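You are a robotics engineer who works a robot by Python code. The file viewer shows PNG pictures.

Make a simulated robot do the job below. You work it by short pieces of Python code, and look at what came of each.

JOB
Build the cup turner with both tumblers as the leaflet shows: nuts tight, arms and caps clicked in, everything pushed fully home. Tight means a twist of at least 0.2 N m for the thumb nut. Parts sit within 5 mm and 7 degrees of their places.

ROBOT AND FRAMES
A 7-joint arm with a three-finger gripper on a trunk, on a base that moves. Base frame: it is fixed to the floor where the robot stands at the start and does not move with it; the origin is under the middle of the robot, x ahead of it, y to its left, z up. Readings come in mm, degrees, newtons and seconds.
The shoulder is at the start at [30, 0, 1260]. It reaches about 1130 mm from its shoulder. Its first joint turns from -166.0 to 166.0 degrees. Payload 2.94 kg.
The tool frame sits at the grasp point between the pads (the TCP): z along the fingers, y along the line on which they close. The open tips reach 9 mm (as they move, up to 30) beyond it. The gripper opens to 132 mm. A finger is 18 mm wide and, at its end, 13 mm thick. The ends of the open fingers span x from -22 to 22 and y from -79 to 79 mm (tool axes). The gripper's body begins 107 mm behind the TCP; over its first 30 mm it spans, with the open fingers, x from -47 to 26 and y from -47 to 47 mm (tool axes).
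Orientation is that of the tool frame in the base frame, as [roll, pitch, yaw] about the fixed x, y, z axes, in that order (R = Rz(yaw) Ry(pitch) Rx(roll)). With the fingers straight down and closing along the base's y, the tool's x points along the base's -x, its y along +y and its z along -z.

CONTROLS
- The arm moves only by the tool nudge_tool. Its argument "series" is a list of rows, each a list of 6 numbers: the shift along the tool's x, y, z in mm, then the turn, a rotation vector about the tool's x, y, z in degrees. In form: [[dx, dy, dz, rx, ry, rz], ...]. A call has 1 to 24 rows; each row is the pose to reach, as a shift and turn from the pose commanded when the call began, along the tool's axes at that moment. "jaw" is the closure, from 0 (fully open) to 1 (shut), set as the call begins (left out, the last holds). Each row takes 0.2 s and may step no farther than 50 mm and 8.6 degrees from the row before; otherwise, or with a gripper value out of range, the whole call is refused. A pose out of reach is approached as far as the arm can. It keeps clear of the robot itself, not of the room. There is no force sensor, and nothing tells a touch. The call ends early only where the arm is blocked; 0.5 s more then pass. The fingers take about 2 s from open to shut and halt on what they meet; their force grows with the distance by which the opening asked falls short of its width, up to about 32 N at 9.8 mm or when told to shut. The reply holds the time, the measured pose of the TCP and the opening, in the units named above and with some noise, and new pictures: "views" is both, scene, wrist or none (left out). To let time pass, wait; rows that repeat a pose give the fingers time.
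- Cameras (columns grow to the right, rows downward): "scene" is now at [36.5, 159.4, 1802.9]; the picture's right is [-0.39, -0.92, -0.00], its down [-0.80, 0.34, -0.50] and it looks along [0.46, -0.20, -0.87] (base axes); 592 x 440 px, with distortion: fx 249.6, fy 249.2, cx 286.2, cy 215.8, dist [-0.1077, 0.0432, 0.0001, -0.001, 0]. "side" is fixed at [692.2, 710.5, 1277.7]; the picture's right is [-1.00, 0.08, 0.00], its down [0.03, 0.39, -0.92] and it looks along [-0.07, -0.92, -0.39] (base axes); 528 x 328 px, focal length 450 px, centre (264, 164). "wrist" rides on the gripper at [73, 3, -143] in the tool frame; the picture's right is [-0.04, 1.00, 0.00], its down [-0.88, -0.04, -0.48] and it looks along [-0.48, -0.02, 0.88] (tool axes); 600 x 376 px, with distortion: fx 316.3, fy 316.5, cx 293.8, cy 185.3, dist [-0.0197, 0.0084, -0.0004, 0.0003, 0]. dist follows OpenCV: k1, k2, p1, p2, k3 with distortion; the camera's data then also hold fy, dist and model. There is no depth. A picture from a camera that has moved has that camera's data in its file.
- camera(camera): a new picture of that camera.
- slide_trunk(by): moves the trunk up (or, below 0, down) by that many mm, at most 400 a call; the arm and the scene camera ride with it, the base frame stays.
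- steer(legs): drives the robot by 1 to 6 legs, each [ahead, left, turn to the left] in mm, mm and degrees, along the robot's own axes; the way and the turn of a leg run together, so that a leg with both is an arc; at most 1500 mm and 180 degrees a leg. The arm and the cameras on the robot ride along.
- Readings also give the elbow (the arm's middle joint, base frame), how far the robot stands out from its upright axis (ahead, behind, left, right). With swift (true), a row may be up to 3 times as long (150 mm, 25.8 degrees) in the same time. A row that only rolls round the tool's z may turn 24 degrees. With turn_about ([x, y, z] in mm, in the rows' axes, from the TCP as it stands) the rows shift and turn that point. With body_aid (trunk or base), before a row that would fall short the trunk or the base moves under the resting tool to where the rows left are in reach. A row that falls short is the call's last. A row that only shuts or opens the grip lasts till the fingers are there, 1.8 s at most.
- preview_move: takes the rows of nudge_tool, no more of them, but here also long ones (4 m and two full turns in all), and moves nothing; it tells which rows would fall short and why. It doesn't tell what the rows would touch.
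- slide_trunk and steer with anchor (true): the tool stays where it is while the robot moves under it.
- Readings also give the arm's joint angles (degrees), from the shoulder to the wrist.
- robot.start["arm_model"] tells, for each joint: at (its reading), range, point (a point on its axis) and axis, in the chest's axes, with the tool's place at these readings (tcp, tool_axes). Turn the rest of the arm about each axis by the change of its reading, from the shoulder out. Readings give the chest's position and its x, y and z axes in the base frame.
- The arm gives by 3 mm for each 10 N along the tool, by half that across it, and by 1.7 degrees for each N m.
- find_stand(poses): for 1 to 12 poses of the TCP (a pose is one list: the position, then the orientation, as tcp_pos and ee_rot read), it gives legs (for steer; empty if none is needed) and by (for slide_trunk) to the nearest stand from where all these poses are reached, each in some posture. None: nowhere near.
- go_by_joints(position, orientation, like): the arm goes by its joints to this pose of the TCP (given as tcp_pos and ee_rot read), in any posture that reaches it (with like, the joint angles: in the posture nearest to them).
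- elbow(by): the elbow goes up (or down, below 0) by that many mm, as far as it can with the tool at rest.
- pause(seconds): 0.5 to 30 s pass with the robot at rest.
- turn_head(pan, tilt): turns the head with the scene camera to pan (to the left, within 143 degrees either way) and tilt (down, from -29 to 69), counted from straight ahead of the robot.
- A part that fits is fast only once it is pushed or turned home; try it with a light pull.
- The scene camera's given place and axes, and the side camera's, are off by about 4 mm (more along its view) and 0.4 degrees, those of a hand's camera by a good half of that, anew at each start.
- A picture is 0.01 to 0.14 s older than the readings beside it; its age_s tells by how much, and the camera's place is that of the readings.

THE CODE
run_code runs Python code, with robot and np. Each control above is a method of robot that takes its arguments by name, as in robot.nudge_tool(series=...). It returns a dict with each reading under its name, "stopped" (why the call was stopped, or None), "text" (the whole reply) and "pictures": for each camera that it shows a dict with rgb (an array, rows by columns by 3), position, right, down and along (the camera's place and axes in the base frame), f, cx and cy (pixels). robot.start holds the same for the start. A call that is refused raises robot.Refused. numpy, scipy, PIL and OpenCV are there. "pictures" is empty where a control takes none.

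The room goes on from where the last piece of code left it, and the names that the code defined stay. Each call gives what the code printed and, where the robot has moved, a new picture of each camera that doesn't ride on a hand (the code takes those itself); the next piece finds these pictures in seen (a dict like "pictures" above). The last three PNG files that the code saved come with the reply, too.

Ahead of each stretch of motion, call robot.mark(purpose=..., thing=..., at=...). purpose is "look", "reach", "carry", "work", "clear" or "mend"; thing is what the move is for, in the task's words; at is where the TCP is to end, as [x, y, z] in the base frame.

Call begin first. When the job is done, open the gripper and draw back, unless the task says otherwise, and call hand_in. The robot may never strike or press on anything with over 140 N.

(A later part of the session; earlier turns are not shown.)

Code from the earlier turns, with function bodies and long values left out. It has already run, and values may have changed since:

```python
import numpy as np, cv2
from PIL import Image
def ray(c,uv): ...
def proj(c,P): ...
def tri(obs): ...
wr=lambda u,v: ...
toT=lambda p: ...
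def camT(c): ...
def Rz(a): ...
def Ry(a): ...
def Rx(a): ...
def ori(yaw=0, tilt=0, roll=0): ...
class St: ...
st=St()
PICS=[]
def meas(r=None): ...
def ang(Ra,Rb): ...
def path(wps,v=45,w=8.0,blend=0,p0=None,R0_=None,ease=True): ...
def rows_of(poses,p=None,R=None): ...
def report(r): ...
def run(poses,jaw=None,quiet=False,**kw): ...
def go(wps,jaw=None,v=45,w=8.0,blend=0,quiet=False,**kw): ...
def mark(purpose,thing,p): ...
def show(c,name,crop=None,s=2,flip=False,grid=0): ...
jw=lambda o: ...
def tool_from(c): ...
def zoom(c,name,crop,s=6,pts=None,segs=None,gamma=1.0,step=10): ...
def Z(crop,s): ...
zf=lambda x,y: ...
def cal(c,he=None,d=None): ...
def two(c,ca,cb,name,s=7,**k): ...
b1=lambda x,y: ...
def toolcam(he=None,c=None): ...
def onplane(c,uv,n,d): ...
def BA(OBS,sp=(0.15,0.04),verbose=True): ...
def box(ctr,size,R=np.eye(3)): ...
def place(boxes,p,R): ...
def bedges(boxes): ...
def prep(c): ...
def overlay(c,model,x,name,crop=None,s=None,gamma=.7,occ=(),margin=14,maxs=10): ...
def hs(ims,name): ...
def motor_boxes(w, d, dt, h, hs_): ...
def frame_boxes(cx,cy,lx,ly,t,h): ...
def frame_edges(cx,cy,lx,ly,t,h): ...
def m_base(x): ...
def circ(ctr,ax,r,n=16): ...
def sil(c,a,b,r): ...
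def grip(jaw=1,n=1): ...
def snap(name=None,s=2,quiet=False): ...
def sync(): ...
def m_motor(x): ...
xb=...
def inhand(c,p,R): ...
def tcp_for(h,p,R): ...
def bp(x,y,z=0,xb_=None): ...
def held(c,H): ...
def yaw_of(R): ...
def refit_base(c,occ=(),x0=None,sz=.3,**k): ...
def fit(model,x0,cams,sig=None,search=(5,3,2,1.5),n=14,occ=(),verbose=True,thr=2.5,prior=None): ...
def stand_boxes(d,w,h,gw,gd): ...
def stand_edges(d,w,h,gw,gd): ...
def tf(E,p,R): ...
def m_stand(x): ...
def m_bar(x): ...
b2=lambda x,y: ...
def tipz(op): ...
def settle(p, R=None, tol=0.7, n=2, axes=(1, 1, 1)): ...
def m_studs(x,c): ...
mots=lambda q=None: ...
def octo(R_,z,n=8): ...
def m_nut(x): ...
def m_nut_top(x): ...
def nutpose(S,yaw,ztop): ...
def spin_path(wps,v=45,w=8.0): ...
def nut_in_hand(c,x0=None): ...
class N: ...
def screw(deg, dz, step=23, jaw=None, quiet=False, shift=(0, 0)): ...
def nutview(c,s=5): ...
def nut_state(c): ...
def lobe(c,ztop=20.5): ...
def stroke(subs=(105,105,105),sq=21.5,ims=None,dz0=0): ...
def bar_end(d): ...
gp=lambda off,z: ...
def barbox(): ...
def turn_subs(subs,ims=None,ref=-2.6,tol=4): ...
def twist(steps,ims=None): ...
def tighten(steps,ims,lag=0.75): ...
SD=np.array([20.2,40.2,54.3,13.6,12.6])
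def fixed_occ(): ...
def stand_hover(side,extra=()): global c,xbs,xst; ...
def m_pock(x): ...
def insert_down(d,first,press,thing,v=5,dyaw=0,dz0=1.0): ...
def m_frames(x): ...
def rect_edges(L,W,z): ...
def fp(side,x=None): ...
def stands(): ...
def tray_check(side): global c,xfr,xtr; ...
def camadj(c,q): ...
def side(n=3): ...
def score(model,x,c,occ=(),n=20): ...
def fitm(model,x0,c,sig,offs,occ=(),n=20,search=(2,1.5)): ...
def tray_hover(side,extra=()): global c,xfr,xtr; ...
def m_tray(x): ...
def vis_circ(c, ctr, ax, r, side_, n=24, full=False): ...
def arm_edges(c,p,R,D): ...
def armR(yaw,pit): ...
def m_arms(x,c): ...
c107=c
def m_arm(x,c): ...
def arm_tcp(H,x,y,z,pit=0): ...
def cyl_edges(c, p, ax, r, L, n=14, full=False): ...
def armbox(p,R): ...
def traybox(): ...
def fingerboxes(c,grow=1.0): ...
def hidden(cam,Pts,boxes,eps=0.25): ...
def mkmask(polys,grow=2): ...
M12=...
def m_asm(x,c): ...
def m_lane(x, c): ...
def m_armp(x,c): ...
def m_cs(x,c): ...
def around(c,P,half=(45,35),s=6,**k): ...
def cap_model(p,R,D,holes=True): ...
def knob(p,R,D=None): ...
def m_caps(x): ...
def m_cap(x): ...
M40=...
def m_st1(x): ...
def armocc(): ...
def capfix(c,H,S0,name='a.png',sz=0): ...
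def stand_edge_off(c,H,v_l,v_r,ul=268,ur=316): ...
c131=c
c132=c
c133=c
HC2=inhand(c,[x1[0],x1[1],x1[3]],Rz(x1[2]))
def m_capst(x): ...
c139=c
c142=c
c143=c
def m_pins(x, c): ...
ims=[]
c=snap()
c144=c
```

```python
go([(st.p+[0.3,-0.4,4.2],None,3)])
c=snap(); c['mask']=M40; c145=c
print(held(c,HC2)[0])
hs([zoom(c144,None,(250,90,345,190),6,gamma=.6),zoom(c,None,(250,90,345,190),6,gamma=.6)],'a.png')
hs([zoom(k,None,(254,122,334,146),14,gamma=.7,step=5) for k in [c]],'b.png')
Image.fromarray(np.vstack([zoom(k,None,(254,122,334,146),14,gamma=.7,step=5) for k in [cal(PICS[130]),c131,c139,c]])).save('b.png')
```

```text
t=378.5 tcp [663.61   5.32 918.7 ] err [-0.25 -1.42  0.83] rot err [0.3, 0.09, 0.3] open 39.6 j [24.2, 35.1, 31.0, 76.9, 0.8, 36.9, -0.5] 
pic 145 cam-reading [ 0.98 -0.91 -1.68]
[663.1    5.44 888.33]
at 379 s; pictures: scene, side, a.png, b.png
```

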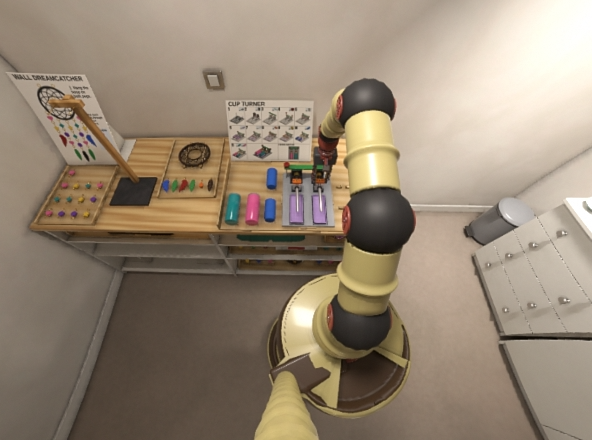

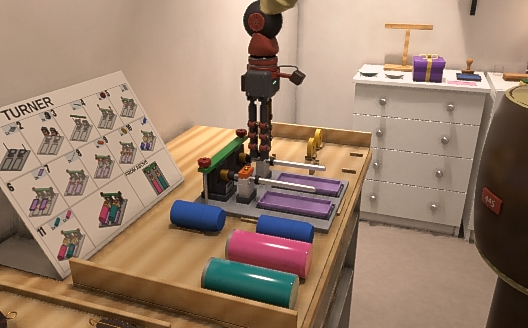

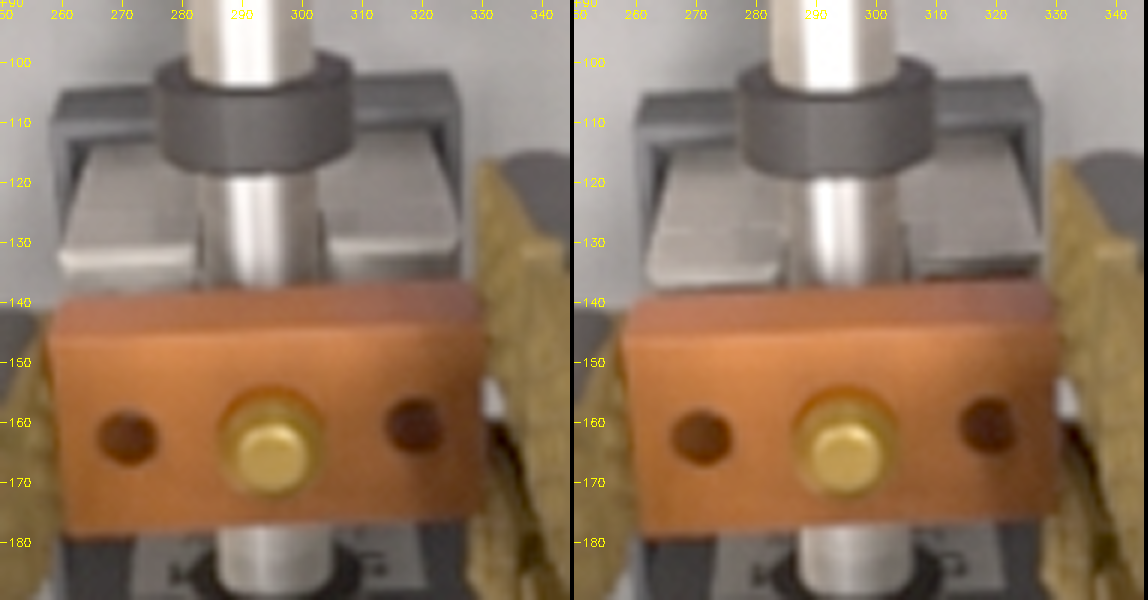

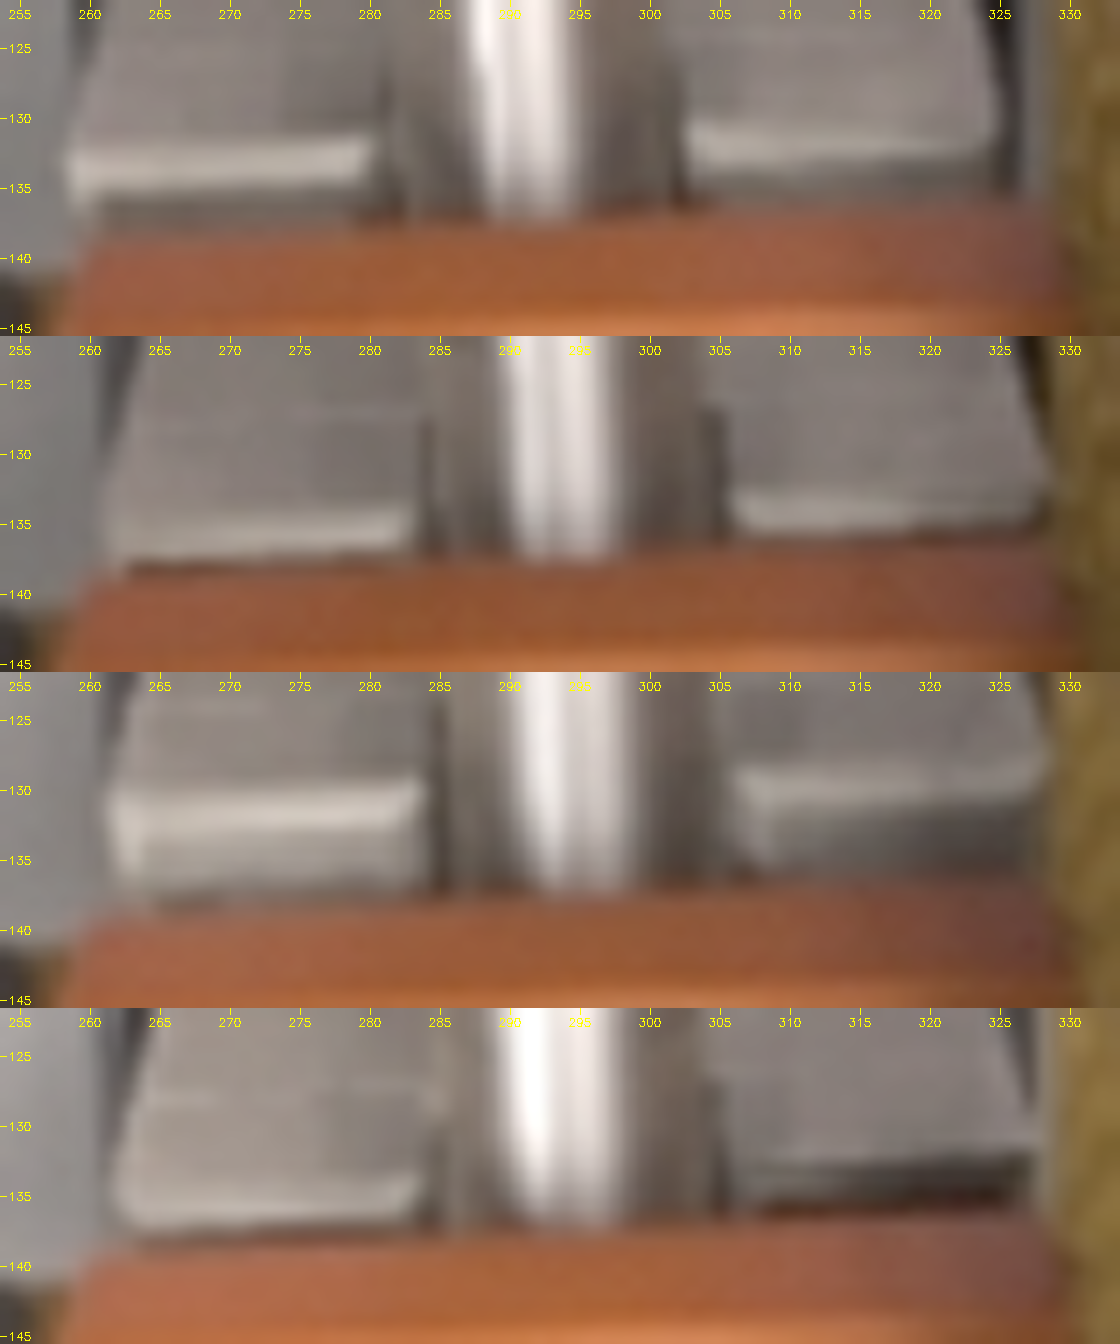

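```python
def capview(c,name='b.png',ref=None):
    Image.fromarray(np.vstack([zoom(k,None,(254,122,334,146),14,gamma=.7,step=5) for k in ([c131,c] if ref is None else ref+[c])])).save(name)
go([(st.p+[0.8,0.1,-0.6],None,3)])
c=snap(); c['mask']=M40; c146=c
print(held(c,HC2)[0]); capview(c,ref=[c131,c145])
```

```text
t=378.8 tcp [663.44   5.47 918.7 ] err [-1.22 -1.38  1.43] rot err [0.3, 0.09, 0.3] open 39.6 j [24.1, 35.1, 31.0, 76.9, 0.8, 36.9, -0.5] 
pic 146 cam-reading [ 1.11 -0.99 -1.58]
[662.93   5.58 888.33]
at 379 s; pictures: scene, side, b.png
```

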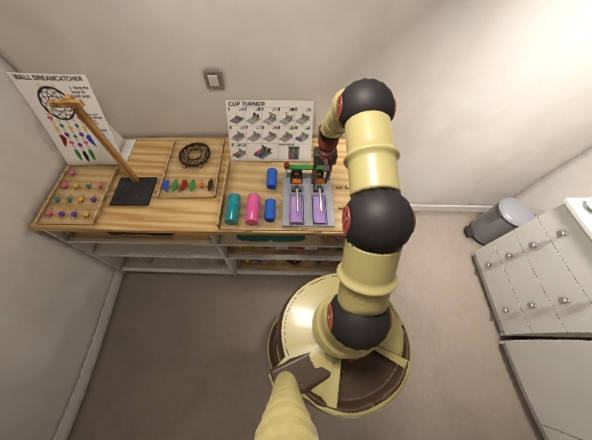

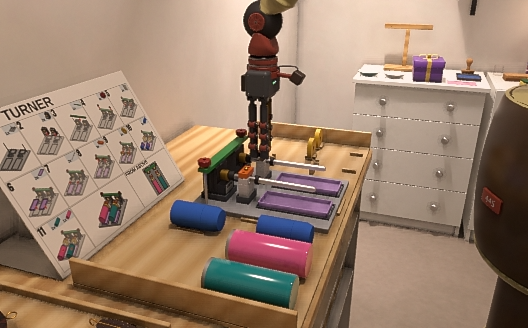

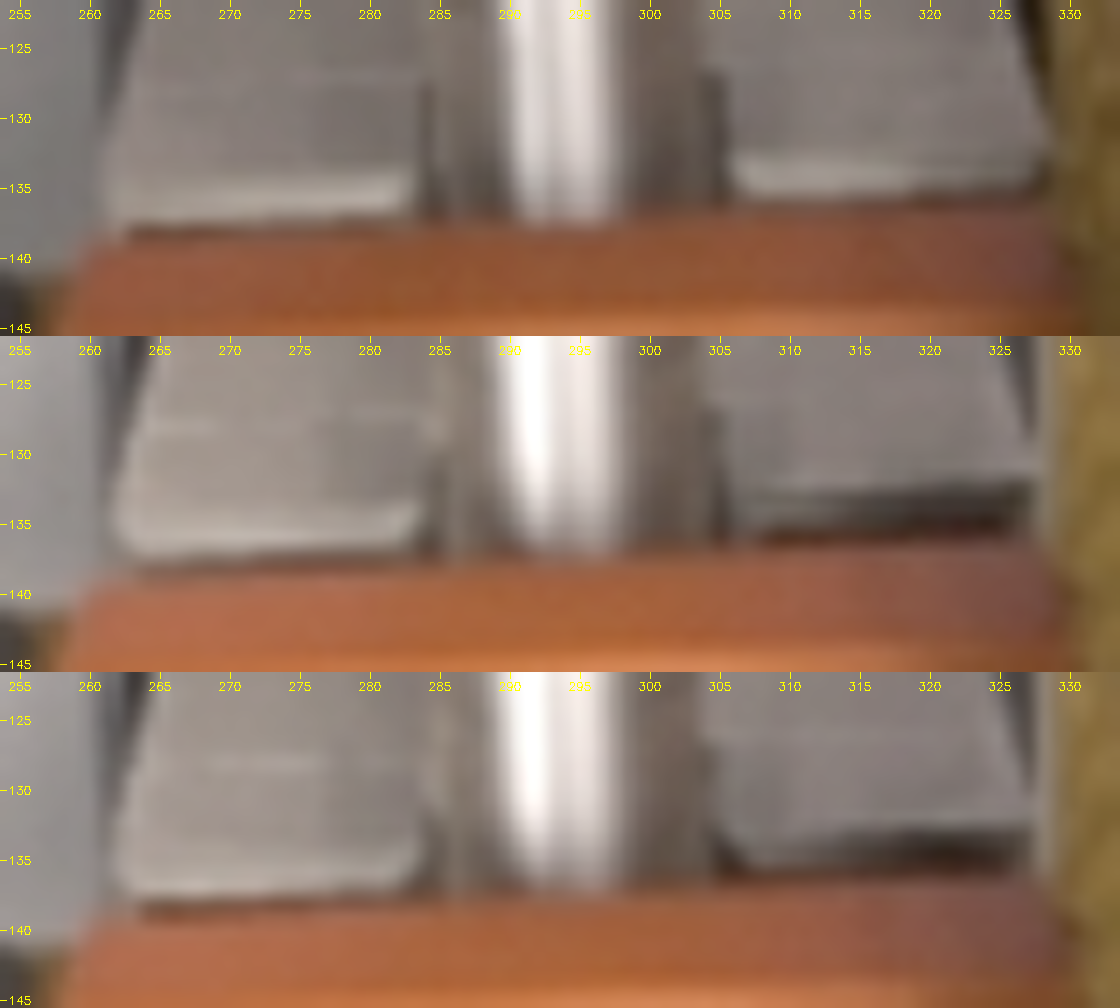

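```python
go([(st.p+[1.0,0.0,-0.3],None,3)])
c=snap(); c['mask']=M40; c147=c
print(held(c,HC2)[0]); capview(c,ref=[c131,c146])
```

```text
t=379.2 tcp [665.56   4.85 918.6 ] err [-0.1  -1.99  1.63] rot err [0.3, 0.09, 0.3] open 39.6 j [24.2, 35.3, 30.9, 76.6, 0.8, 37.1, -0.5] 
pic 147 cam-reading [ 1.55 -0.15 -1.79]
[665.05   4.97 888.23]
at 379 s; pictures: scene, side, b.png
```

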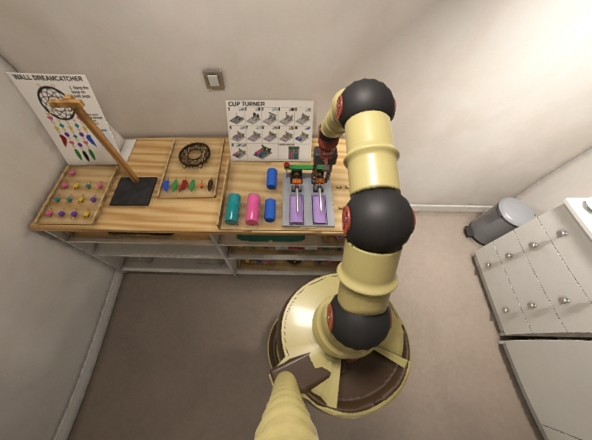

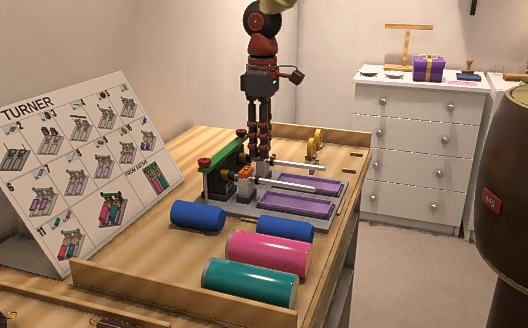

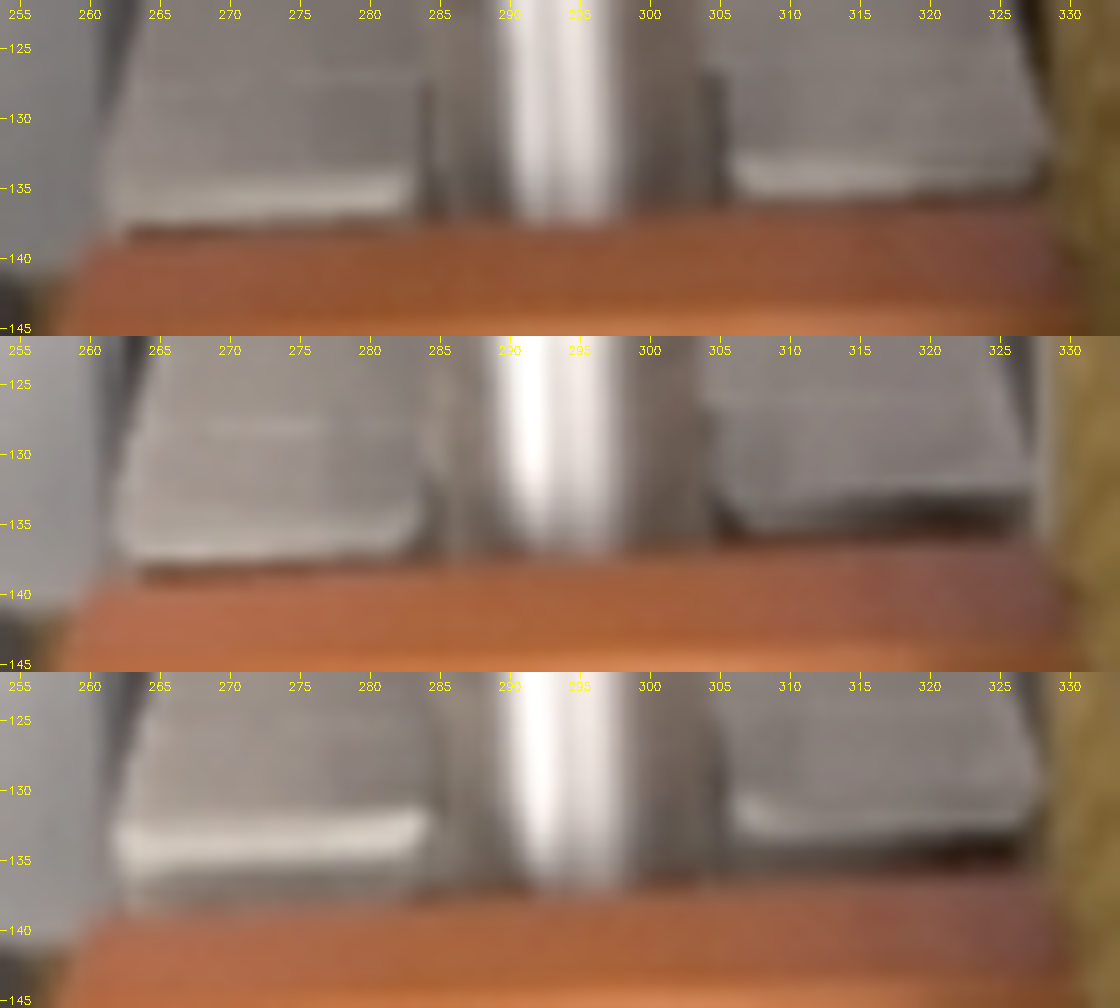

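```python
go([(st.p+[0,0.2,-5.5],None,2)])
c=snap(); c['mask']=M40; c148=c
print(held(c,HC2)[0]); capview(c,ref=[c131,c147]); hs([zoom(c132,None,(250,90,345,190),6,gamma=.6),zoom(c,None,(250,90,345,190),6,gamma=.6)],'a.png')
```

```text
t=380.1 tcp [666.19   6.43 913.9 ] err [ 0.53 -0.61  2.43] rot err [0.3, 0.09, 0.3] open 39.6 j [24.1, 35.7, 31.1, 76.5, 0.8, 36.7, -0.4] 
pic 148 cam-reading [ 0.47 -1.73 -0.69]
[665.68   6.54 883.53]
at 380 s; pictures: scene, side, b.png, a.png
```

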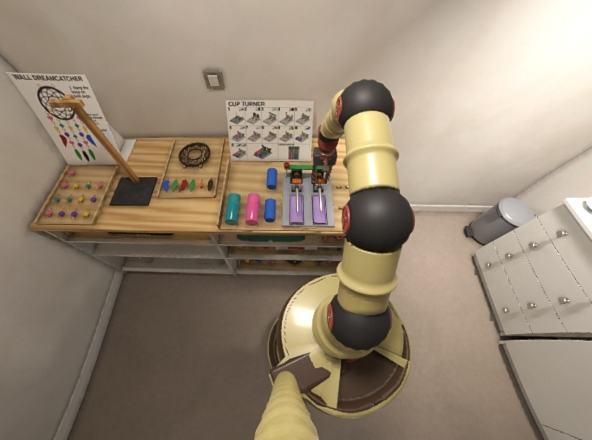

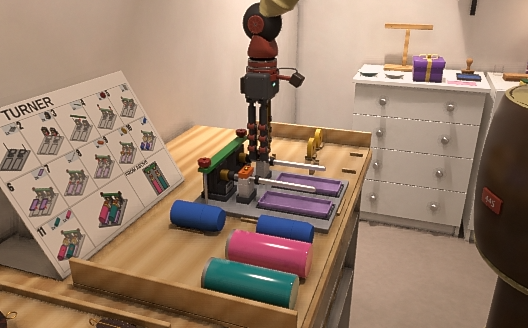

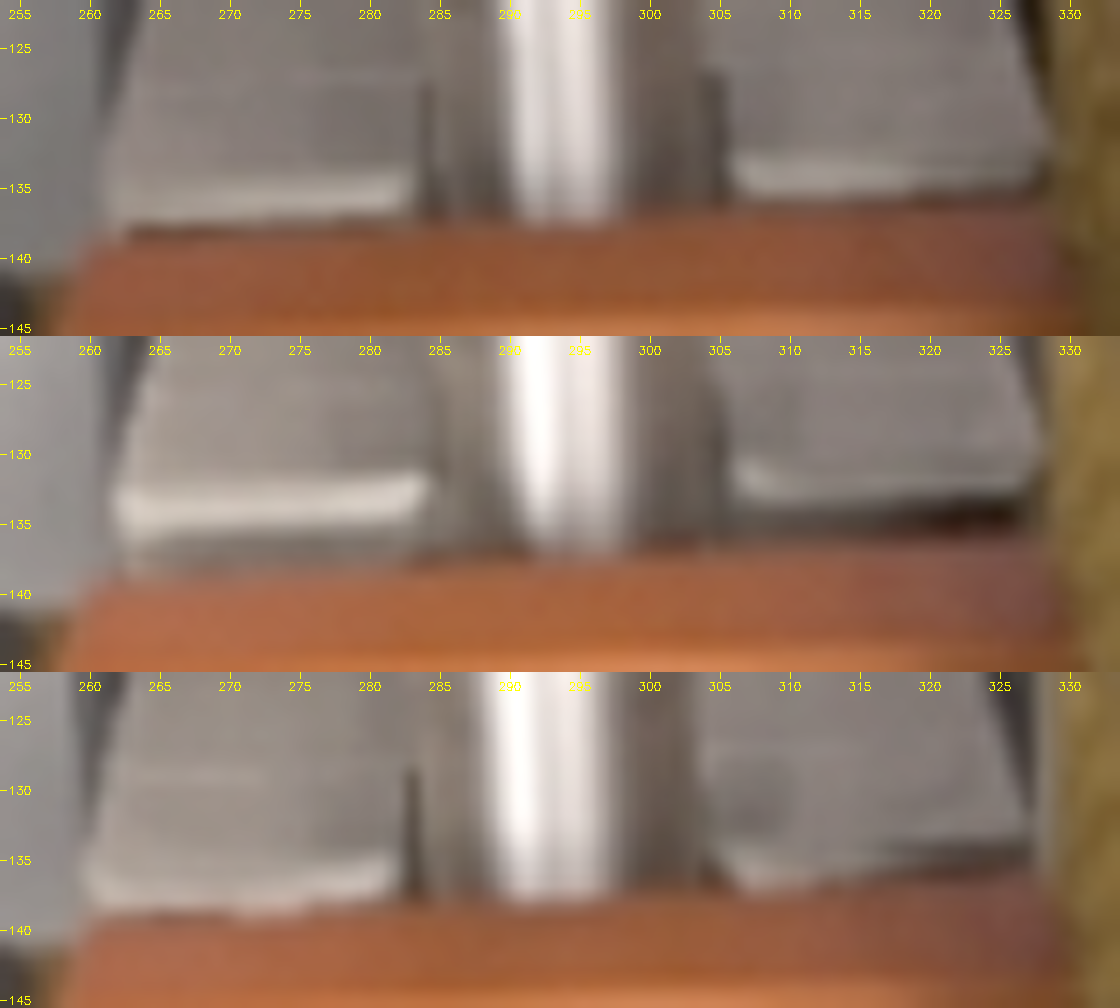

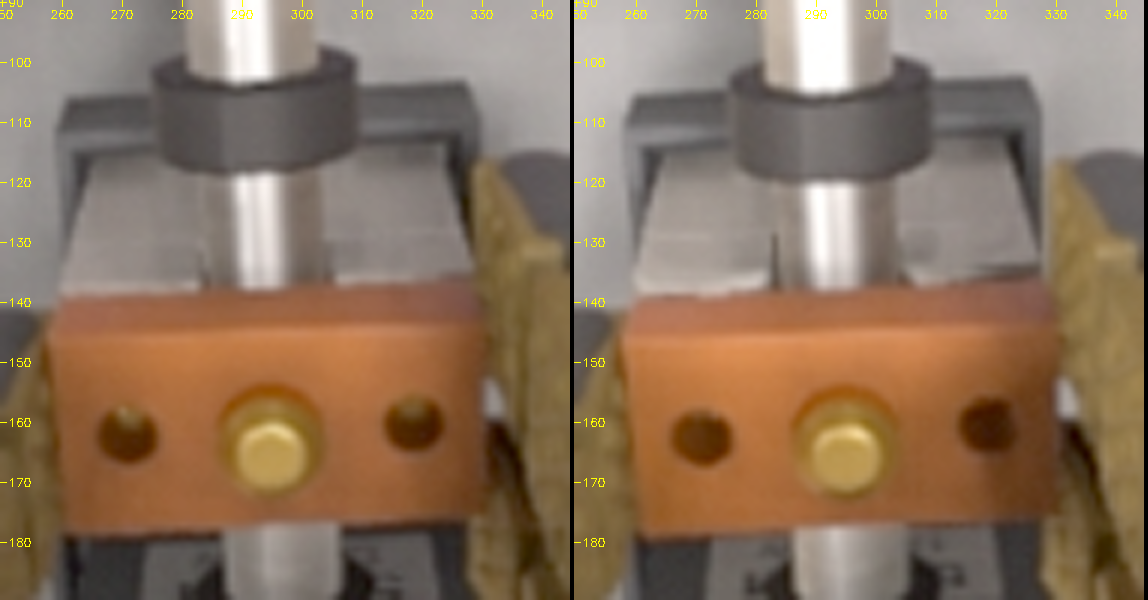

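```python
mark('work','cap',meas()[0]-[0,0,5])
go([(st.p+[0,-0.3,-6.0],None,2.5)])
c149=snap(quiet=True); print(held(c149,HC2)[0])
go([(st.p+[0,0,-7.5],None,3)])
c150=snap(quiet=True); print(held(c150,HC2)[0])
hs([zoom(k,None,(255,120,335,190),6,gamma=.6) for k in(c133,c149,c150)],'a.png')
```

```text
t=380.9 tcp [665.41   5.45 909.6 ] err [-0.25 -1.3   4.13] rot err [0.2, -0.0, 0.2] open 40.1 j [24.1, 36.1, 31.1, 76.2, 0.7, 36.4, -0.4] 
[664.96   5.51 879.23]
t=381.7 tcp [665.65   6.42 911.1 ] err [-0.01 -0.33 13.13] rot err [0.11, 0.4, 0.3] open 40.1 j [24.0, 37.0, 30.8, 75.3, 0.5, 37.3, -0.1] 
[664.98   6.43 880.73]
at 382 s; pictures: scene, side, a.png
```

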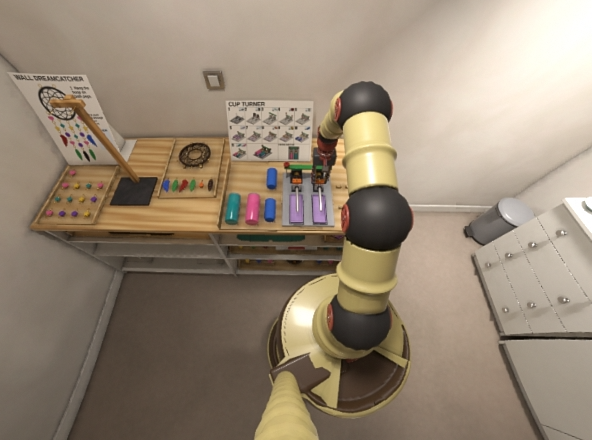

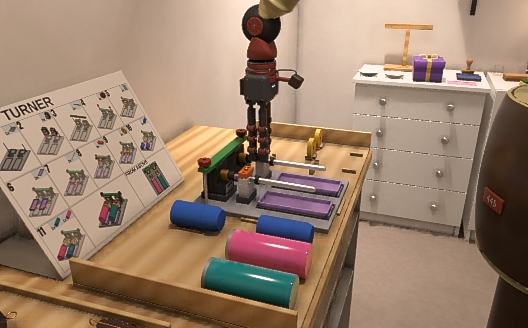

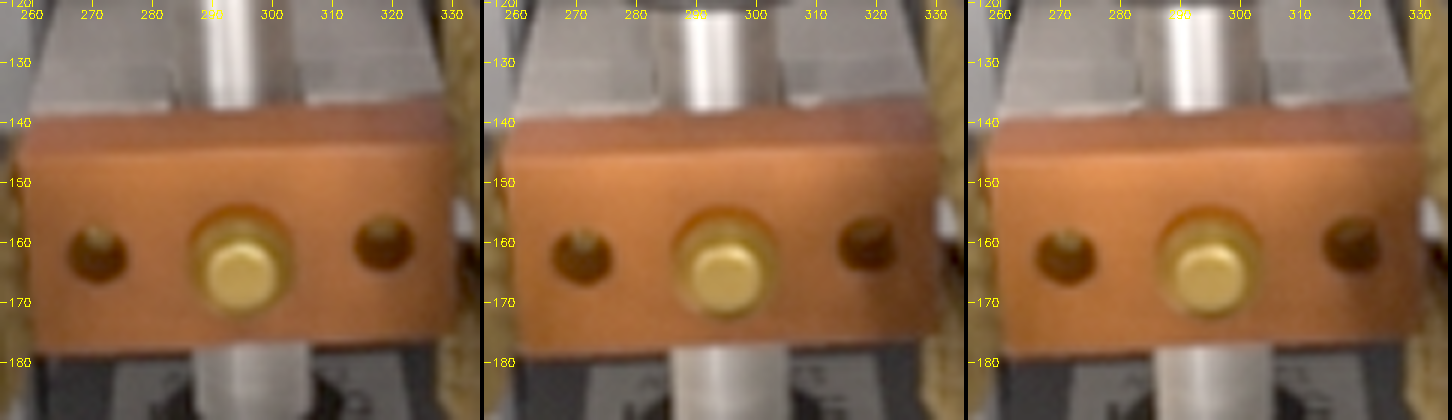

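```python
go([(np.array([st.p[0],st.p[1],907.6]),None,6)])
def disc_edges(c,p,R,D):
    r,t,rh=D; ax=R[:,0]; E=sil(c,p-ax*t/2,p+ax*t/2,r)
    for sd in(-1,1):
        ctr=p+ax*sd*t/2; E+=vis_circ(c,ctr,ax,r,sd,n=28,full=True)
        if ((c['position']-ctr)@ax)*sd>0: E+=circ(ctr,ax,rh,12)
    return E
def m_discs(x,c):
    E=[]
    for k in(0,1): E+=disc_edges(c,x[4*k:4*k+3],Rz(x[4*k+3]),x[8:11])
    return E,[]
cs=[dict(cal(PICS[i])) for i in(107,108,116,117)]
for k in cs: k['mask']=c107['mask']
xd=np.array([592,-205,836.5,-1, 592,-285,836.5,-1, 28,14,7.])
print(tri([(cs[0],wr(220,210)),(cs[1],wr(155,238)),(cs[2],wr(373,207)),(cs[3],wr(335,229))]))
print(tri([(cs[2],wr(85,220)),(cs[3],wr(10,241)),(cal(PICS[0]),wr(493,381))]))
zoom(cs[3],'a.png',(90,75,245,170),7,gamma=.9)
zoom(cal(PICS[110]),'b.png',(40,25,90,75),14,gamma=.9)
```

```text
t=382.4 tcp [665.46   6.34 911.2 ] err [-0.2  -0.41  3.6 ] rot err [0.21, 0.3, 0.3] open 39.6 j [24.1, 36.3, 31.0, 75.9, 0.7, 36.9, -0.3] 
(array([ 589.57, -201.83,  837.71]), [0.6, 0.5, 0.8, 0.5])
(array([ 589.56, -283.54,  834.61]), [0.9, 1.2, 0.5])
at 382 s; pictures: scene, side, a.png, b.png
```

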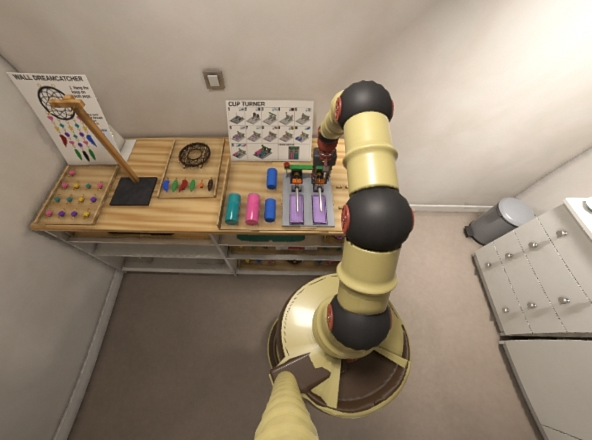

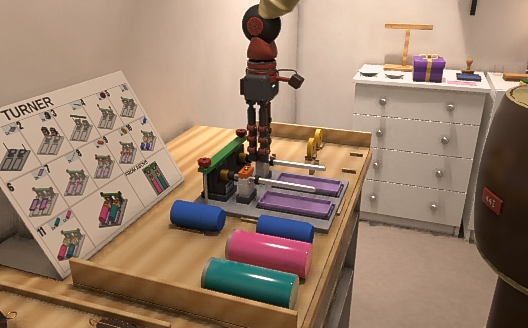

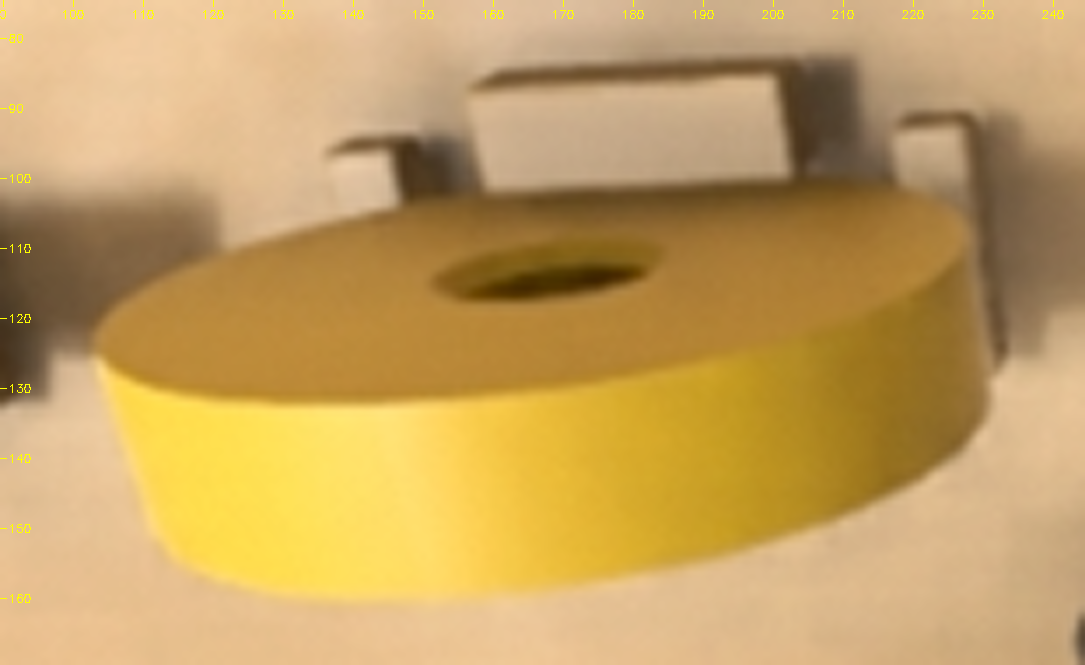

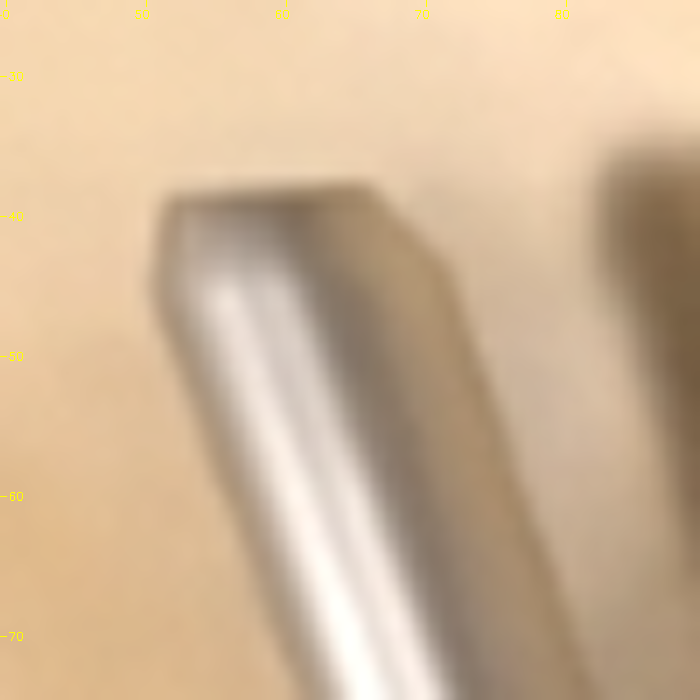

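```python
xd=np.array([596.5,-202,836.5,-1, 596.5,-283.5,836.5,-1, 28,14,7.])
def holders(x): 
    return [box([x[4*k]-13,x[4*k+1],815],[13,26,14]) for k in(0,1)]
xd=fit(m_discs,xd,cs[1:],sig=[3,3,2,2]*2+[2,2,1],occ=holders(xd),search=(5,3,2,1.5),n=5)
overlay(cs[3],m_discs,xd,'a.png',crop=(0,75,245,170),s=5,occ=holders(xd))
overlay(cs[2],m_discs,xd,'b.png',crop=(0,70,250,160),s=5,occ=holders(xd))
print('cleat top',tri([(cs[3],(157,87)),(cs[2],wr(352,161)),(cs[1],wr(150,184))]))
```

```text
Traceback (most recent call last):
  File "code184", line 4, in <module>
    xd=fit(m_discs,xd,cs[1:],sig=[3,3,2,2]*2+[2,2,1],occ=holders(xd),search=(5,3,2,1.5),n=5)
  File "code26", line 35, in fit
    s=least_squares(f,x[free]); x=full(s.x)
  File "code26", line 33, in f
    z=full(y); r=np.concatenate(raw(z))
                                ~~~^^^
  File "code26", line 30, in raw
    def raw(x): return [((proj(c,pts(x,c)[0])-q)*nn).sum(1)[ok] for c,(ok,q,nn,w) in zip(cams,M)]
                          ~~~~~~~~~~~~~~~~~~~^~
ValueError: operands could not be broadcast together with shapes (550,2) (545,2)
at 382 s; pictures: none, as the robot has not moved
```

```python
class _V: rec=None; play=None
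def dec(b):
    if _V.play is not None: return next(_V.play)
    if _V.rec is not None: _V.rec.append(bool(b))
    return b
def vis_circ(c,ctr,ax,r,side_,n=24,full=False):
    E=circ(ctr,ax,r,n); facevis=((c['position']-ctr)@ax)*side_>0
    return [(a,b) for a,b in E if dec((c['position']-(a+b)/2)@((a+b)/2-ctr)>0 or (facevis and full))]
def frozen(model,x0):
    cache={}
    def m(x,c):
        if id(c) not in cache:
            _V.rec=[]; model(np.array(x0,float),c); cache[id(c)]=_V.rec; _V.rec=None
        _V.play=iter(cache[id(c)])
        try: return model(x,c)
        finally: _V.play=None
    return m
def ffit(model,x0,cams,**k): return fit(frozen(model,x0),x0,cams,**k)
def disc_edges(c,p,R,D):
    r,t,rh=D; ax=R[:,0]; E=sil(c,p-ax*t/2,p+ax*t/2,r)
    for sd in(-1,1):
        ctr=p+ax*sd*t/2; E+=vis_circ(c,ctr,ax,r,sd,n=28,full=True)
        if dec(((c['position']-ctr)@ax)*sd>0): E+=circ(ctr,ax,rh,12)
    return E
xd=np.array([596.5,-202,836.5,-1, 596.5,-283.5,836.5,-1, 28,14,7.])
xd=ffit(m_discs,xd,cs[1:],sig=[3,3,2,2]*2+[2,2,1],occ=holders(xd),search=(5,3,2,1.5),n=5)
overlay(cs[3],m_discs,xd,'a.png',crop=(0,75,245,170),s=5,occ=holders(xd))
overlay(cs[2],m_discs,xd,'b.png',crop=(0,70,250,160),s=5,occ=holders(xd))
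print('cleat top',tri([(cs[3],(157,87)),(cs[2],wr(352,161)),(cs[1],wr(150,184))]))
```

```text
fit [ 594.92 -201.23  837.8    -0.25  594.12 -280.77  839.16   -0.75   27.42   11.71    7.19] sd [0.11 0.18 0.36 0.12 0.22 0.67 0.89 0.17 0.08 0.07 0.16] n [210, 286, 315] med px [0.55, 0.34, 0.55]
cleat top (array([ 580.8 , -212.21,  817.25]), [0.3, 0.5, 0.6])
at 382 s; pictures: a.png, b.png
```

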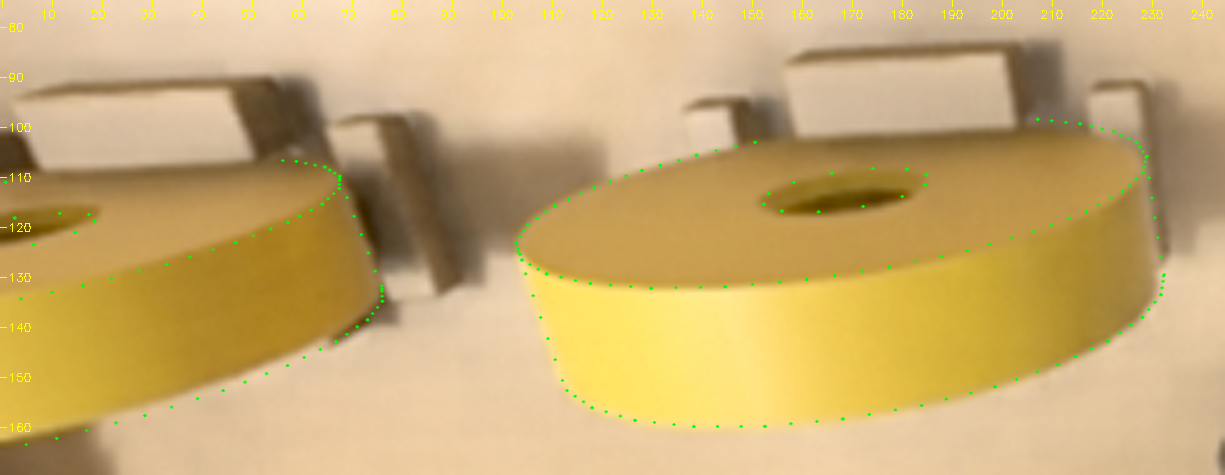

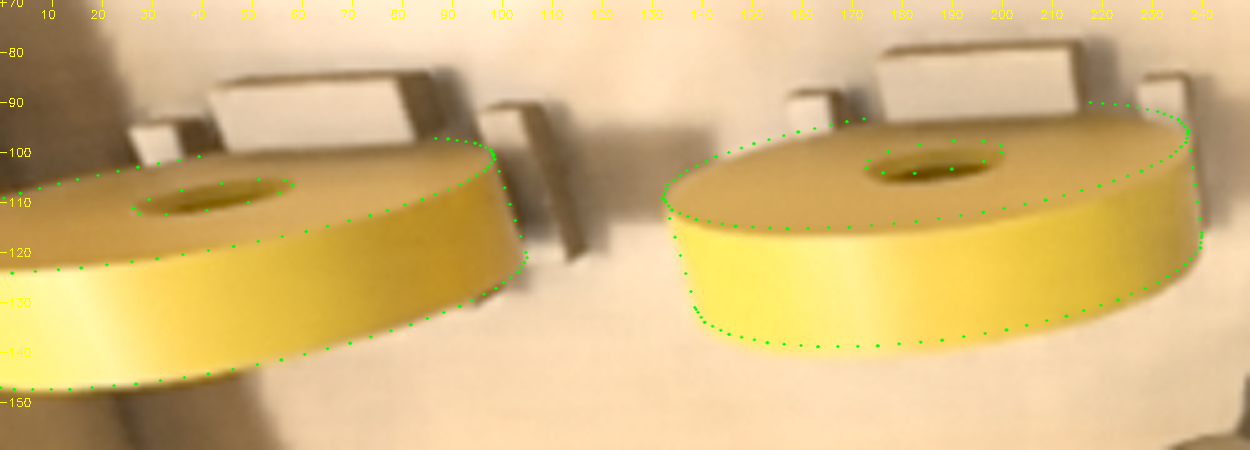

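```python
DD=np.array([27.8,11.9,7.3])
pm=meas()[0]
mark('clear','cap',[pm[0],pm[1],932])
grip(jw(52))
go([(np.array([pm[0],pm[1],932]),None,15)],quiet=True)
gd=np.array([595.3,-201.6,876.0])
mark('reach','disc',gd)
go([(np.array([635,-70,938]),ori(30),45),(gd+[3,25,45],ori(80),45),(gd+[0,0,26],ori(89.4),25)],jaw=jw(28))
c=snap('a.png')
zoom(c,'b.png',(230,80,380,260),5,gamma=.8)
```

```text
t=383.3 tcp [667.53   4.83 910.6 ] err [ 1.87 -1.91  3.  ] rot err [0.3, -0.21, 0.3] open 52.0 j [24.2, 36.7, 29.7, 77.5, 0.8, 35.7, -0.5] 
t=387.1 tcp [ 594.15 -203.26  902.7 ] err [-1.15 -1.66  0.7 ] rot err [0.2, 0.1, 0.3] open 27.6 j [44.2, 33.4, 32.5, 81.6, 0.3, 32.3, -110.8] 
pic 151 cam-reading [ 0.19  2.47 -1.11]
at 387 s; pictures: scene, side, a.png, b.png
```

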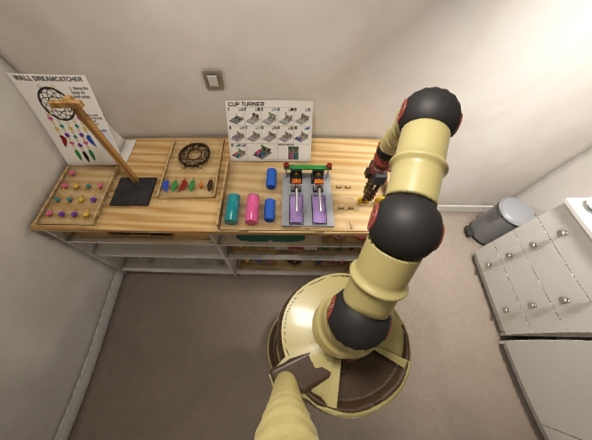

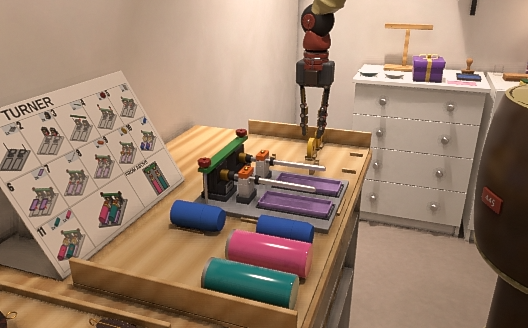

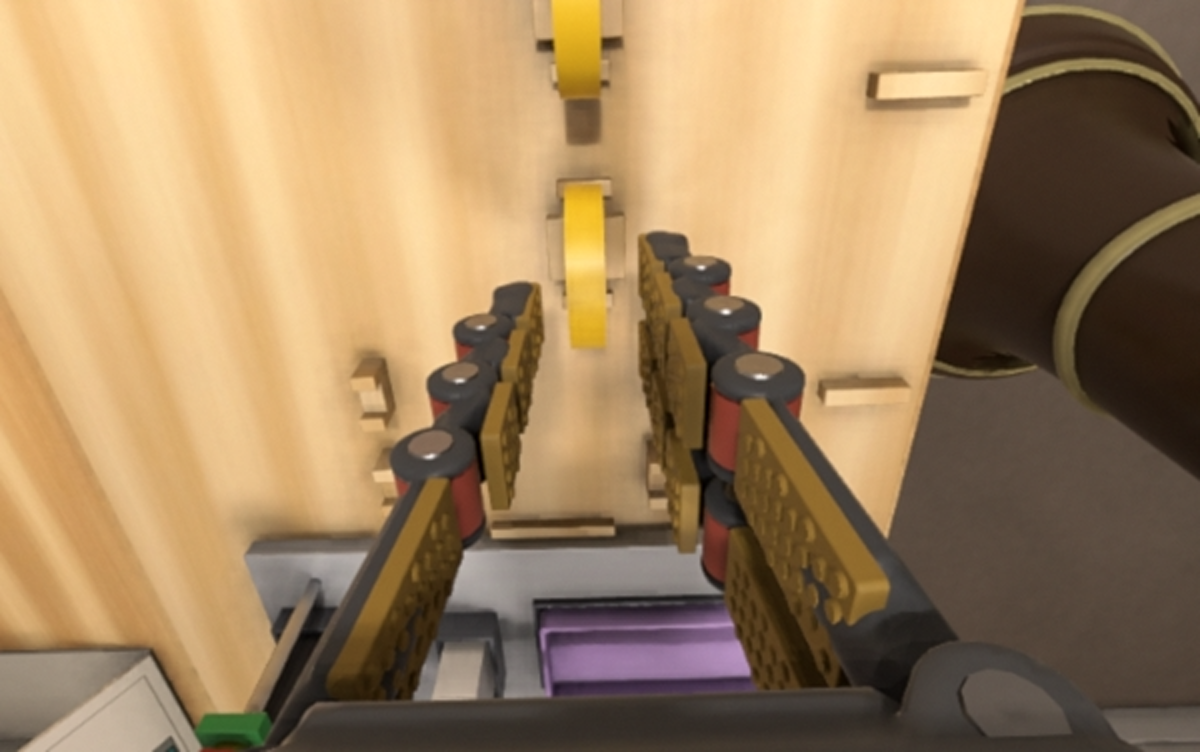

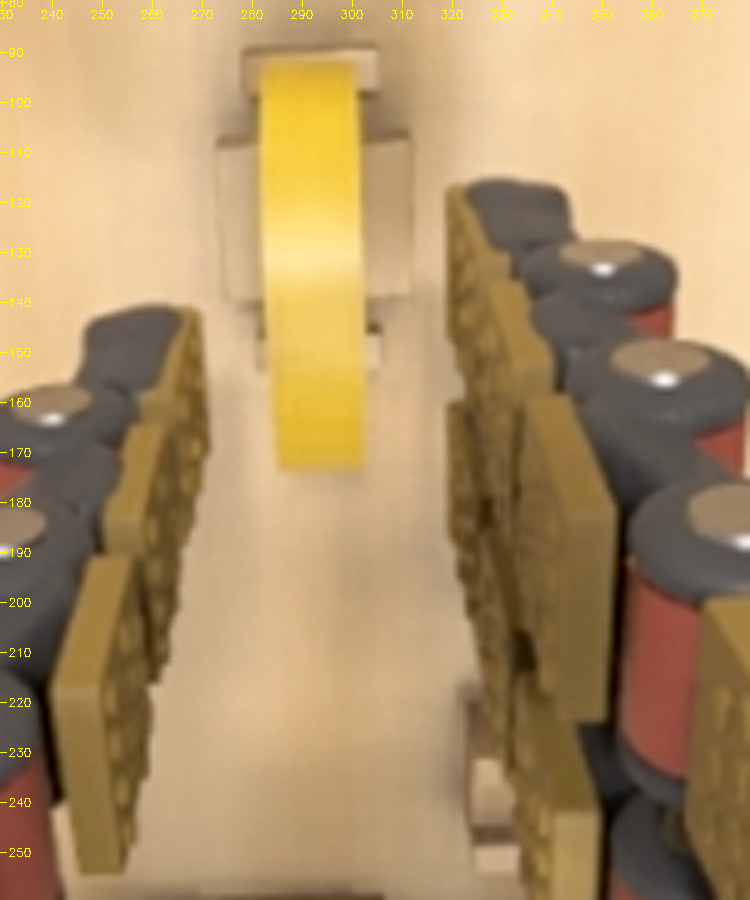

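```python
def m_disc(x,c):
    p=x[:3];R=Rz(x[3])@Ry(x[4]); r,t,rh=DD; r=x[5] if len(x)>5 else r; ax=R[:,0]
    E=sil(c,p-ax*t/2,p+ax*t/2,r)
    E=E*3
    for sd in(-1,1):
        ctr=p+ax*sd*t/2; fv=((c['position']-ctr)@ax)*sd
        E+=vis_circ(c,ctr,ax,r,sd,n=28,full=dec(fv>25))
        if dec(fv>25): E+=circ(ctr,ax,rh,12)
    return E,[]
M28=c107['mask']; c['mask']=M28
x1=ffit(m_disc,[595.2,-201.5,836.3,-.5,0,27.8],[c],sig=[3,3,0,2,0,1],search=(4,3,2,1.5),n=6)
overlay(c,m_disc,x1,'a.png')
print(inhand(c,x1[:3],np.eye(3))[0])
```

```text
fit [ 595.19 -203.68  836.3    -0.9     0.     27.89] sd [0.07 0.1  0.26 0.09] n [191] med px [0.18]
[ 0.65 -1.15 66.4 ]
at 387 s; pictures: a.png
```

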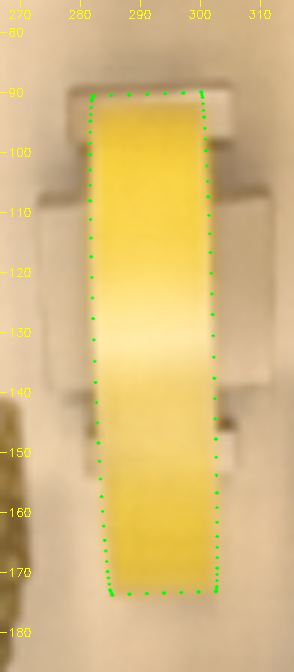

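```python
def edge1d(c,u0,u1,v0,v1,ch=None):
    # sub-pixel row of the strongest yellow/non-yellow step between v0 and v1
    im=np.asarray(c['rgb'],float)[v0:v1,u0:u1]; y=((im[...,0]+im[...,1])/2-im[...,2])/(im.sum(2)/3+10); pr=y.mean(1)
    g=np.abs(np.diff(pr)); k=g.argmax(); a,b=max(0,k-2),min(len(g),k+3); w=np.clip(g[a:b]-.25*g[k],0,None)
    return v0+.5+(w*np.arange(a,b)).sum()/w.sum()
def tang(c,uvs):
    # planes through the camera that touch the rim (disc axis ~X): returns normals in the Y-z plane
    out=[]
    for uv in uvs:
        o,v=ray(c,uv); n=np.array([0,v[2],-v[1]]); out.append((o,n/np.linalg.norm(n)))
    return out
va=edge1d(c,286,298,86,100); vb=edge1d(c,288,300,166,180); print(va,vb)
(o,n1),(o,n2)=tang(c,[(292,va),(294,vb)])
from scipy.optimize import fsolve
f=lambda y:[abs((np.array([0,y[0],808.5+y[1]])-o)@n1)-y[1],abs((np.array([0,y[0],808.5+y[1]])-o)@n2)-y[1]]
print(fsolve(f,[-203,27.5]))
```

```text
92.21804914315514 173.2173998807976
[-202.85   27.29]
at 387 s; pictures: none, as the robot has not moved
```

```python
DD=np.array([27.1,11.9,7.3])
pt=st.p+[1.0,0.3,0]; pt[2]=874.8
go([(pt+[0,0,8],ori(89.0),12),(pt,None,6)])
grip(1)
c=snap('a.png'); c['mask']=M12
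s_=side(8); zoom(s_,'b.png',(290,115,345,175),14,gamma=.8,step=5)
```

```text
t=388.2 tcp [ 596.35 -202.54  875.9 ] err [ 0.05 -1.24  1.1 ] rot err [0.1, 0.2, 0.2] open 27.6 j [44.0, 36.2, 33.0, 79.9, 0.2, 30.8, -109.9] 
t=389.3 tcp [ 596.64 -202.96  875.9 ] err [ 0.34 -1.66  1.1 ] rot err [0.1, 0.3, 0.2] open 11.9 j [44.0, 36.3, 32.9, 79.8, 0.2, 31.0, -110.0] 
pic 152 cam-reading [ 1.14  2.8  -0.05]
at 389 s; pictures: scene, side, a.png, b.png
```

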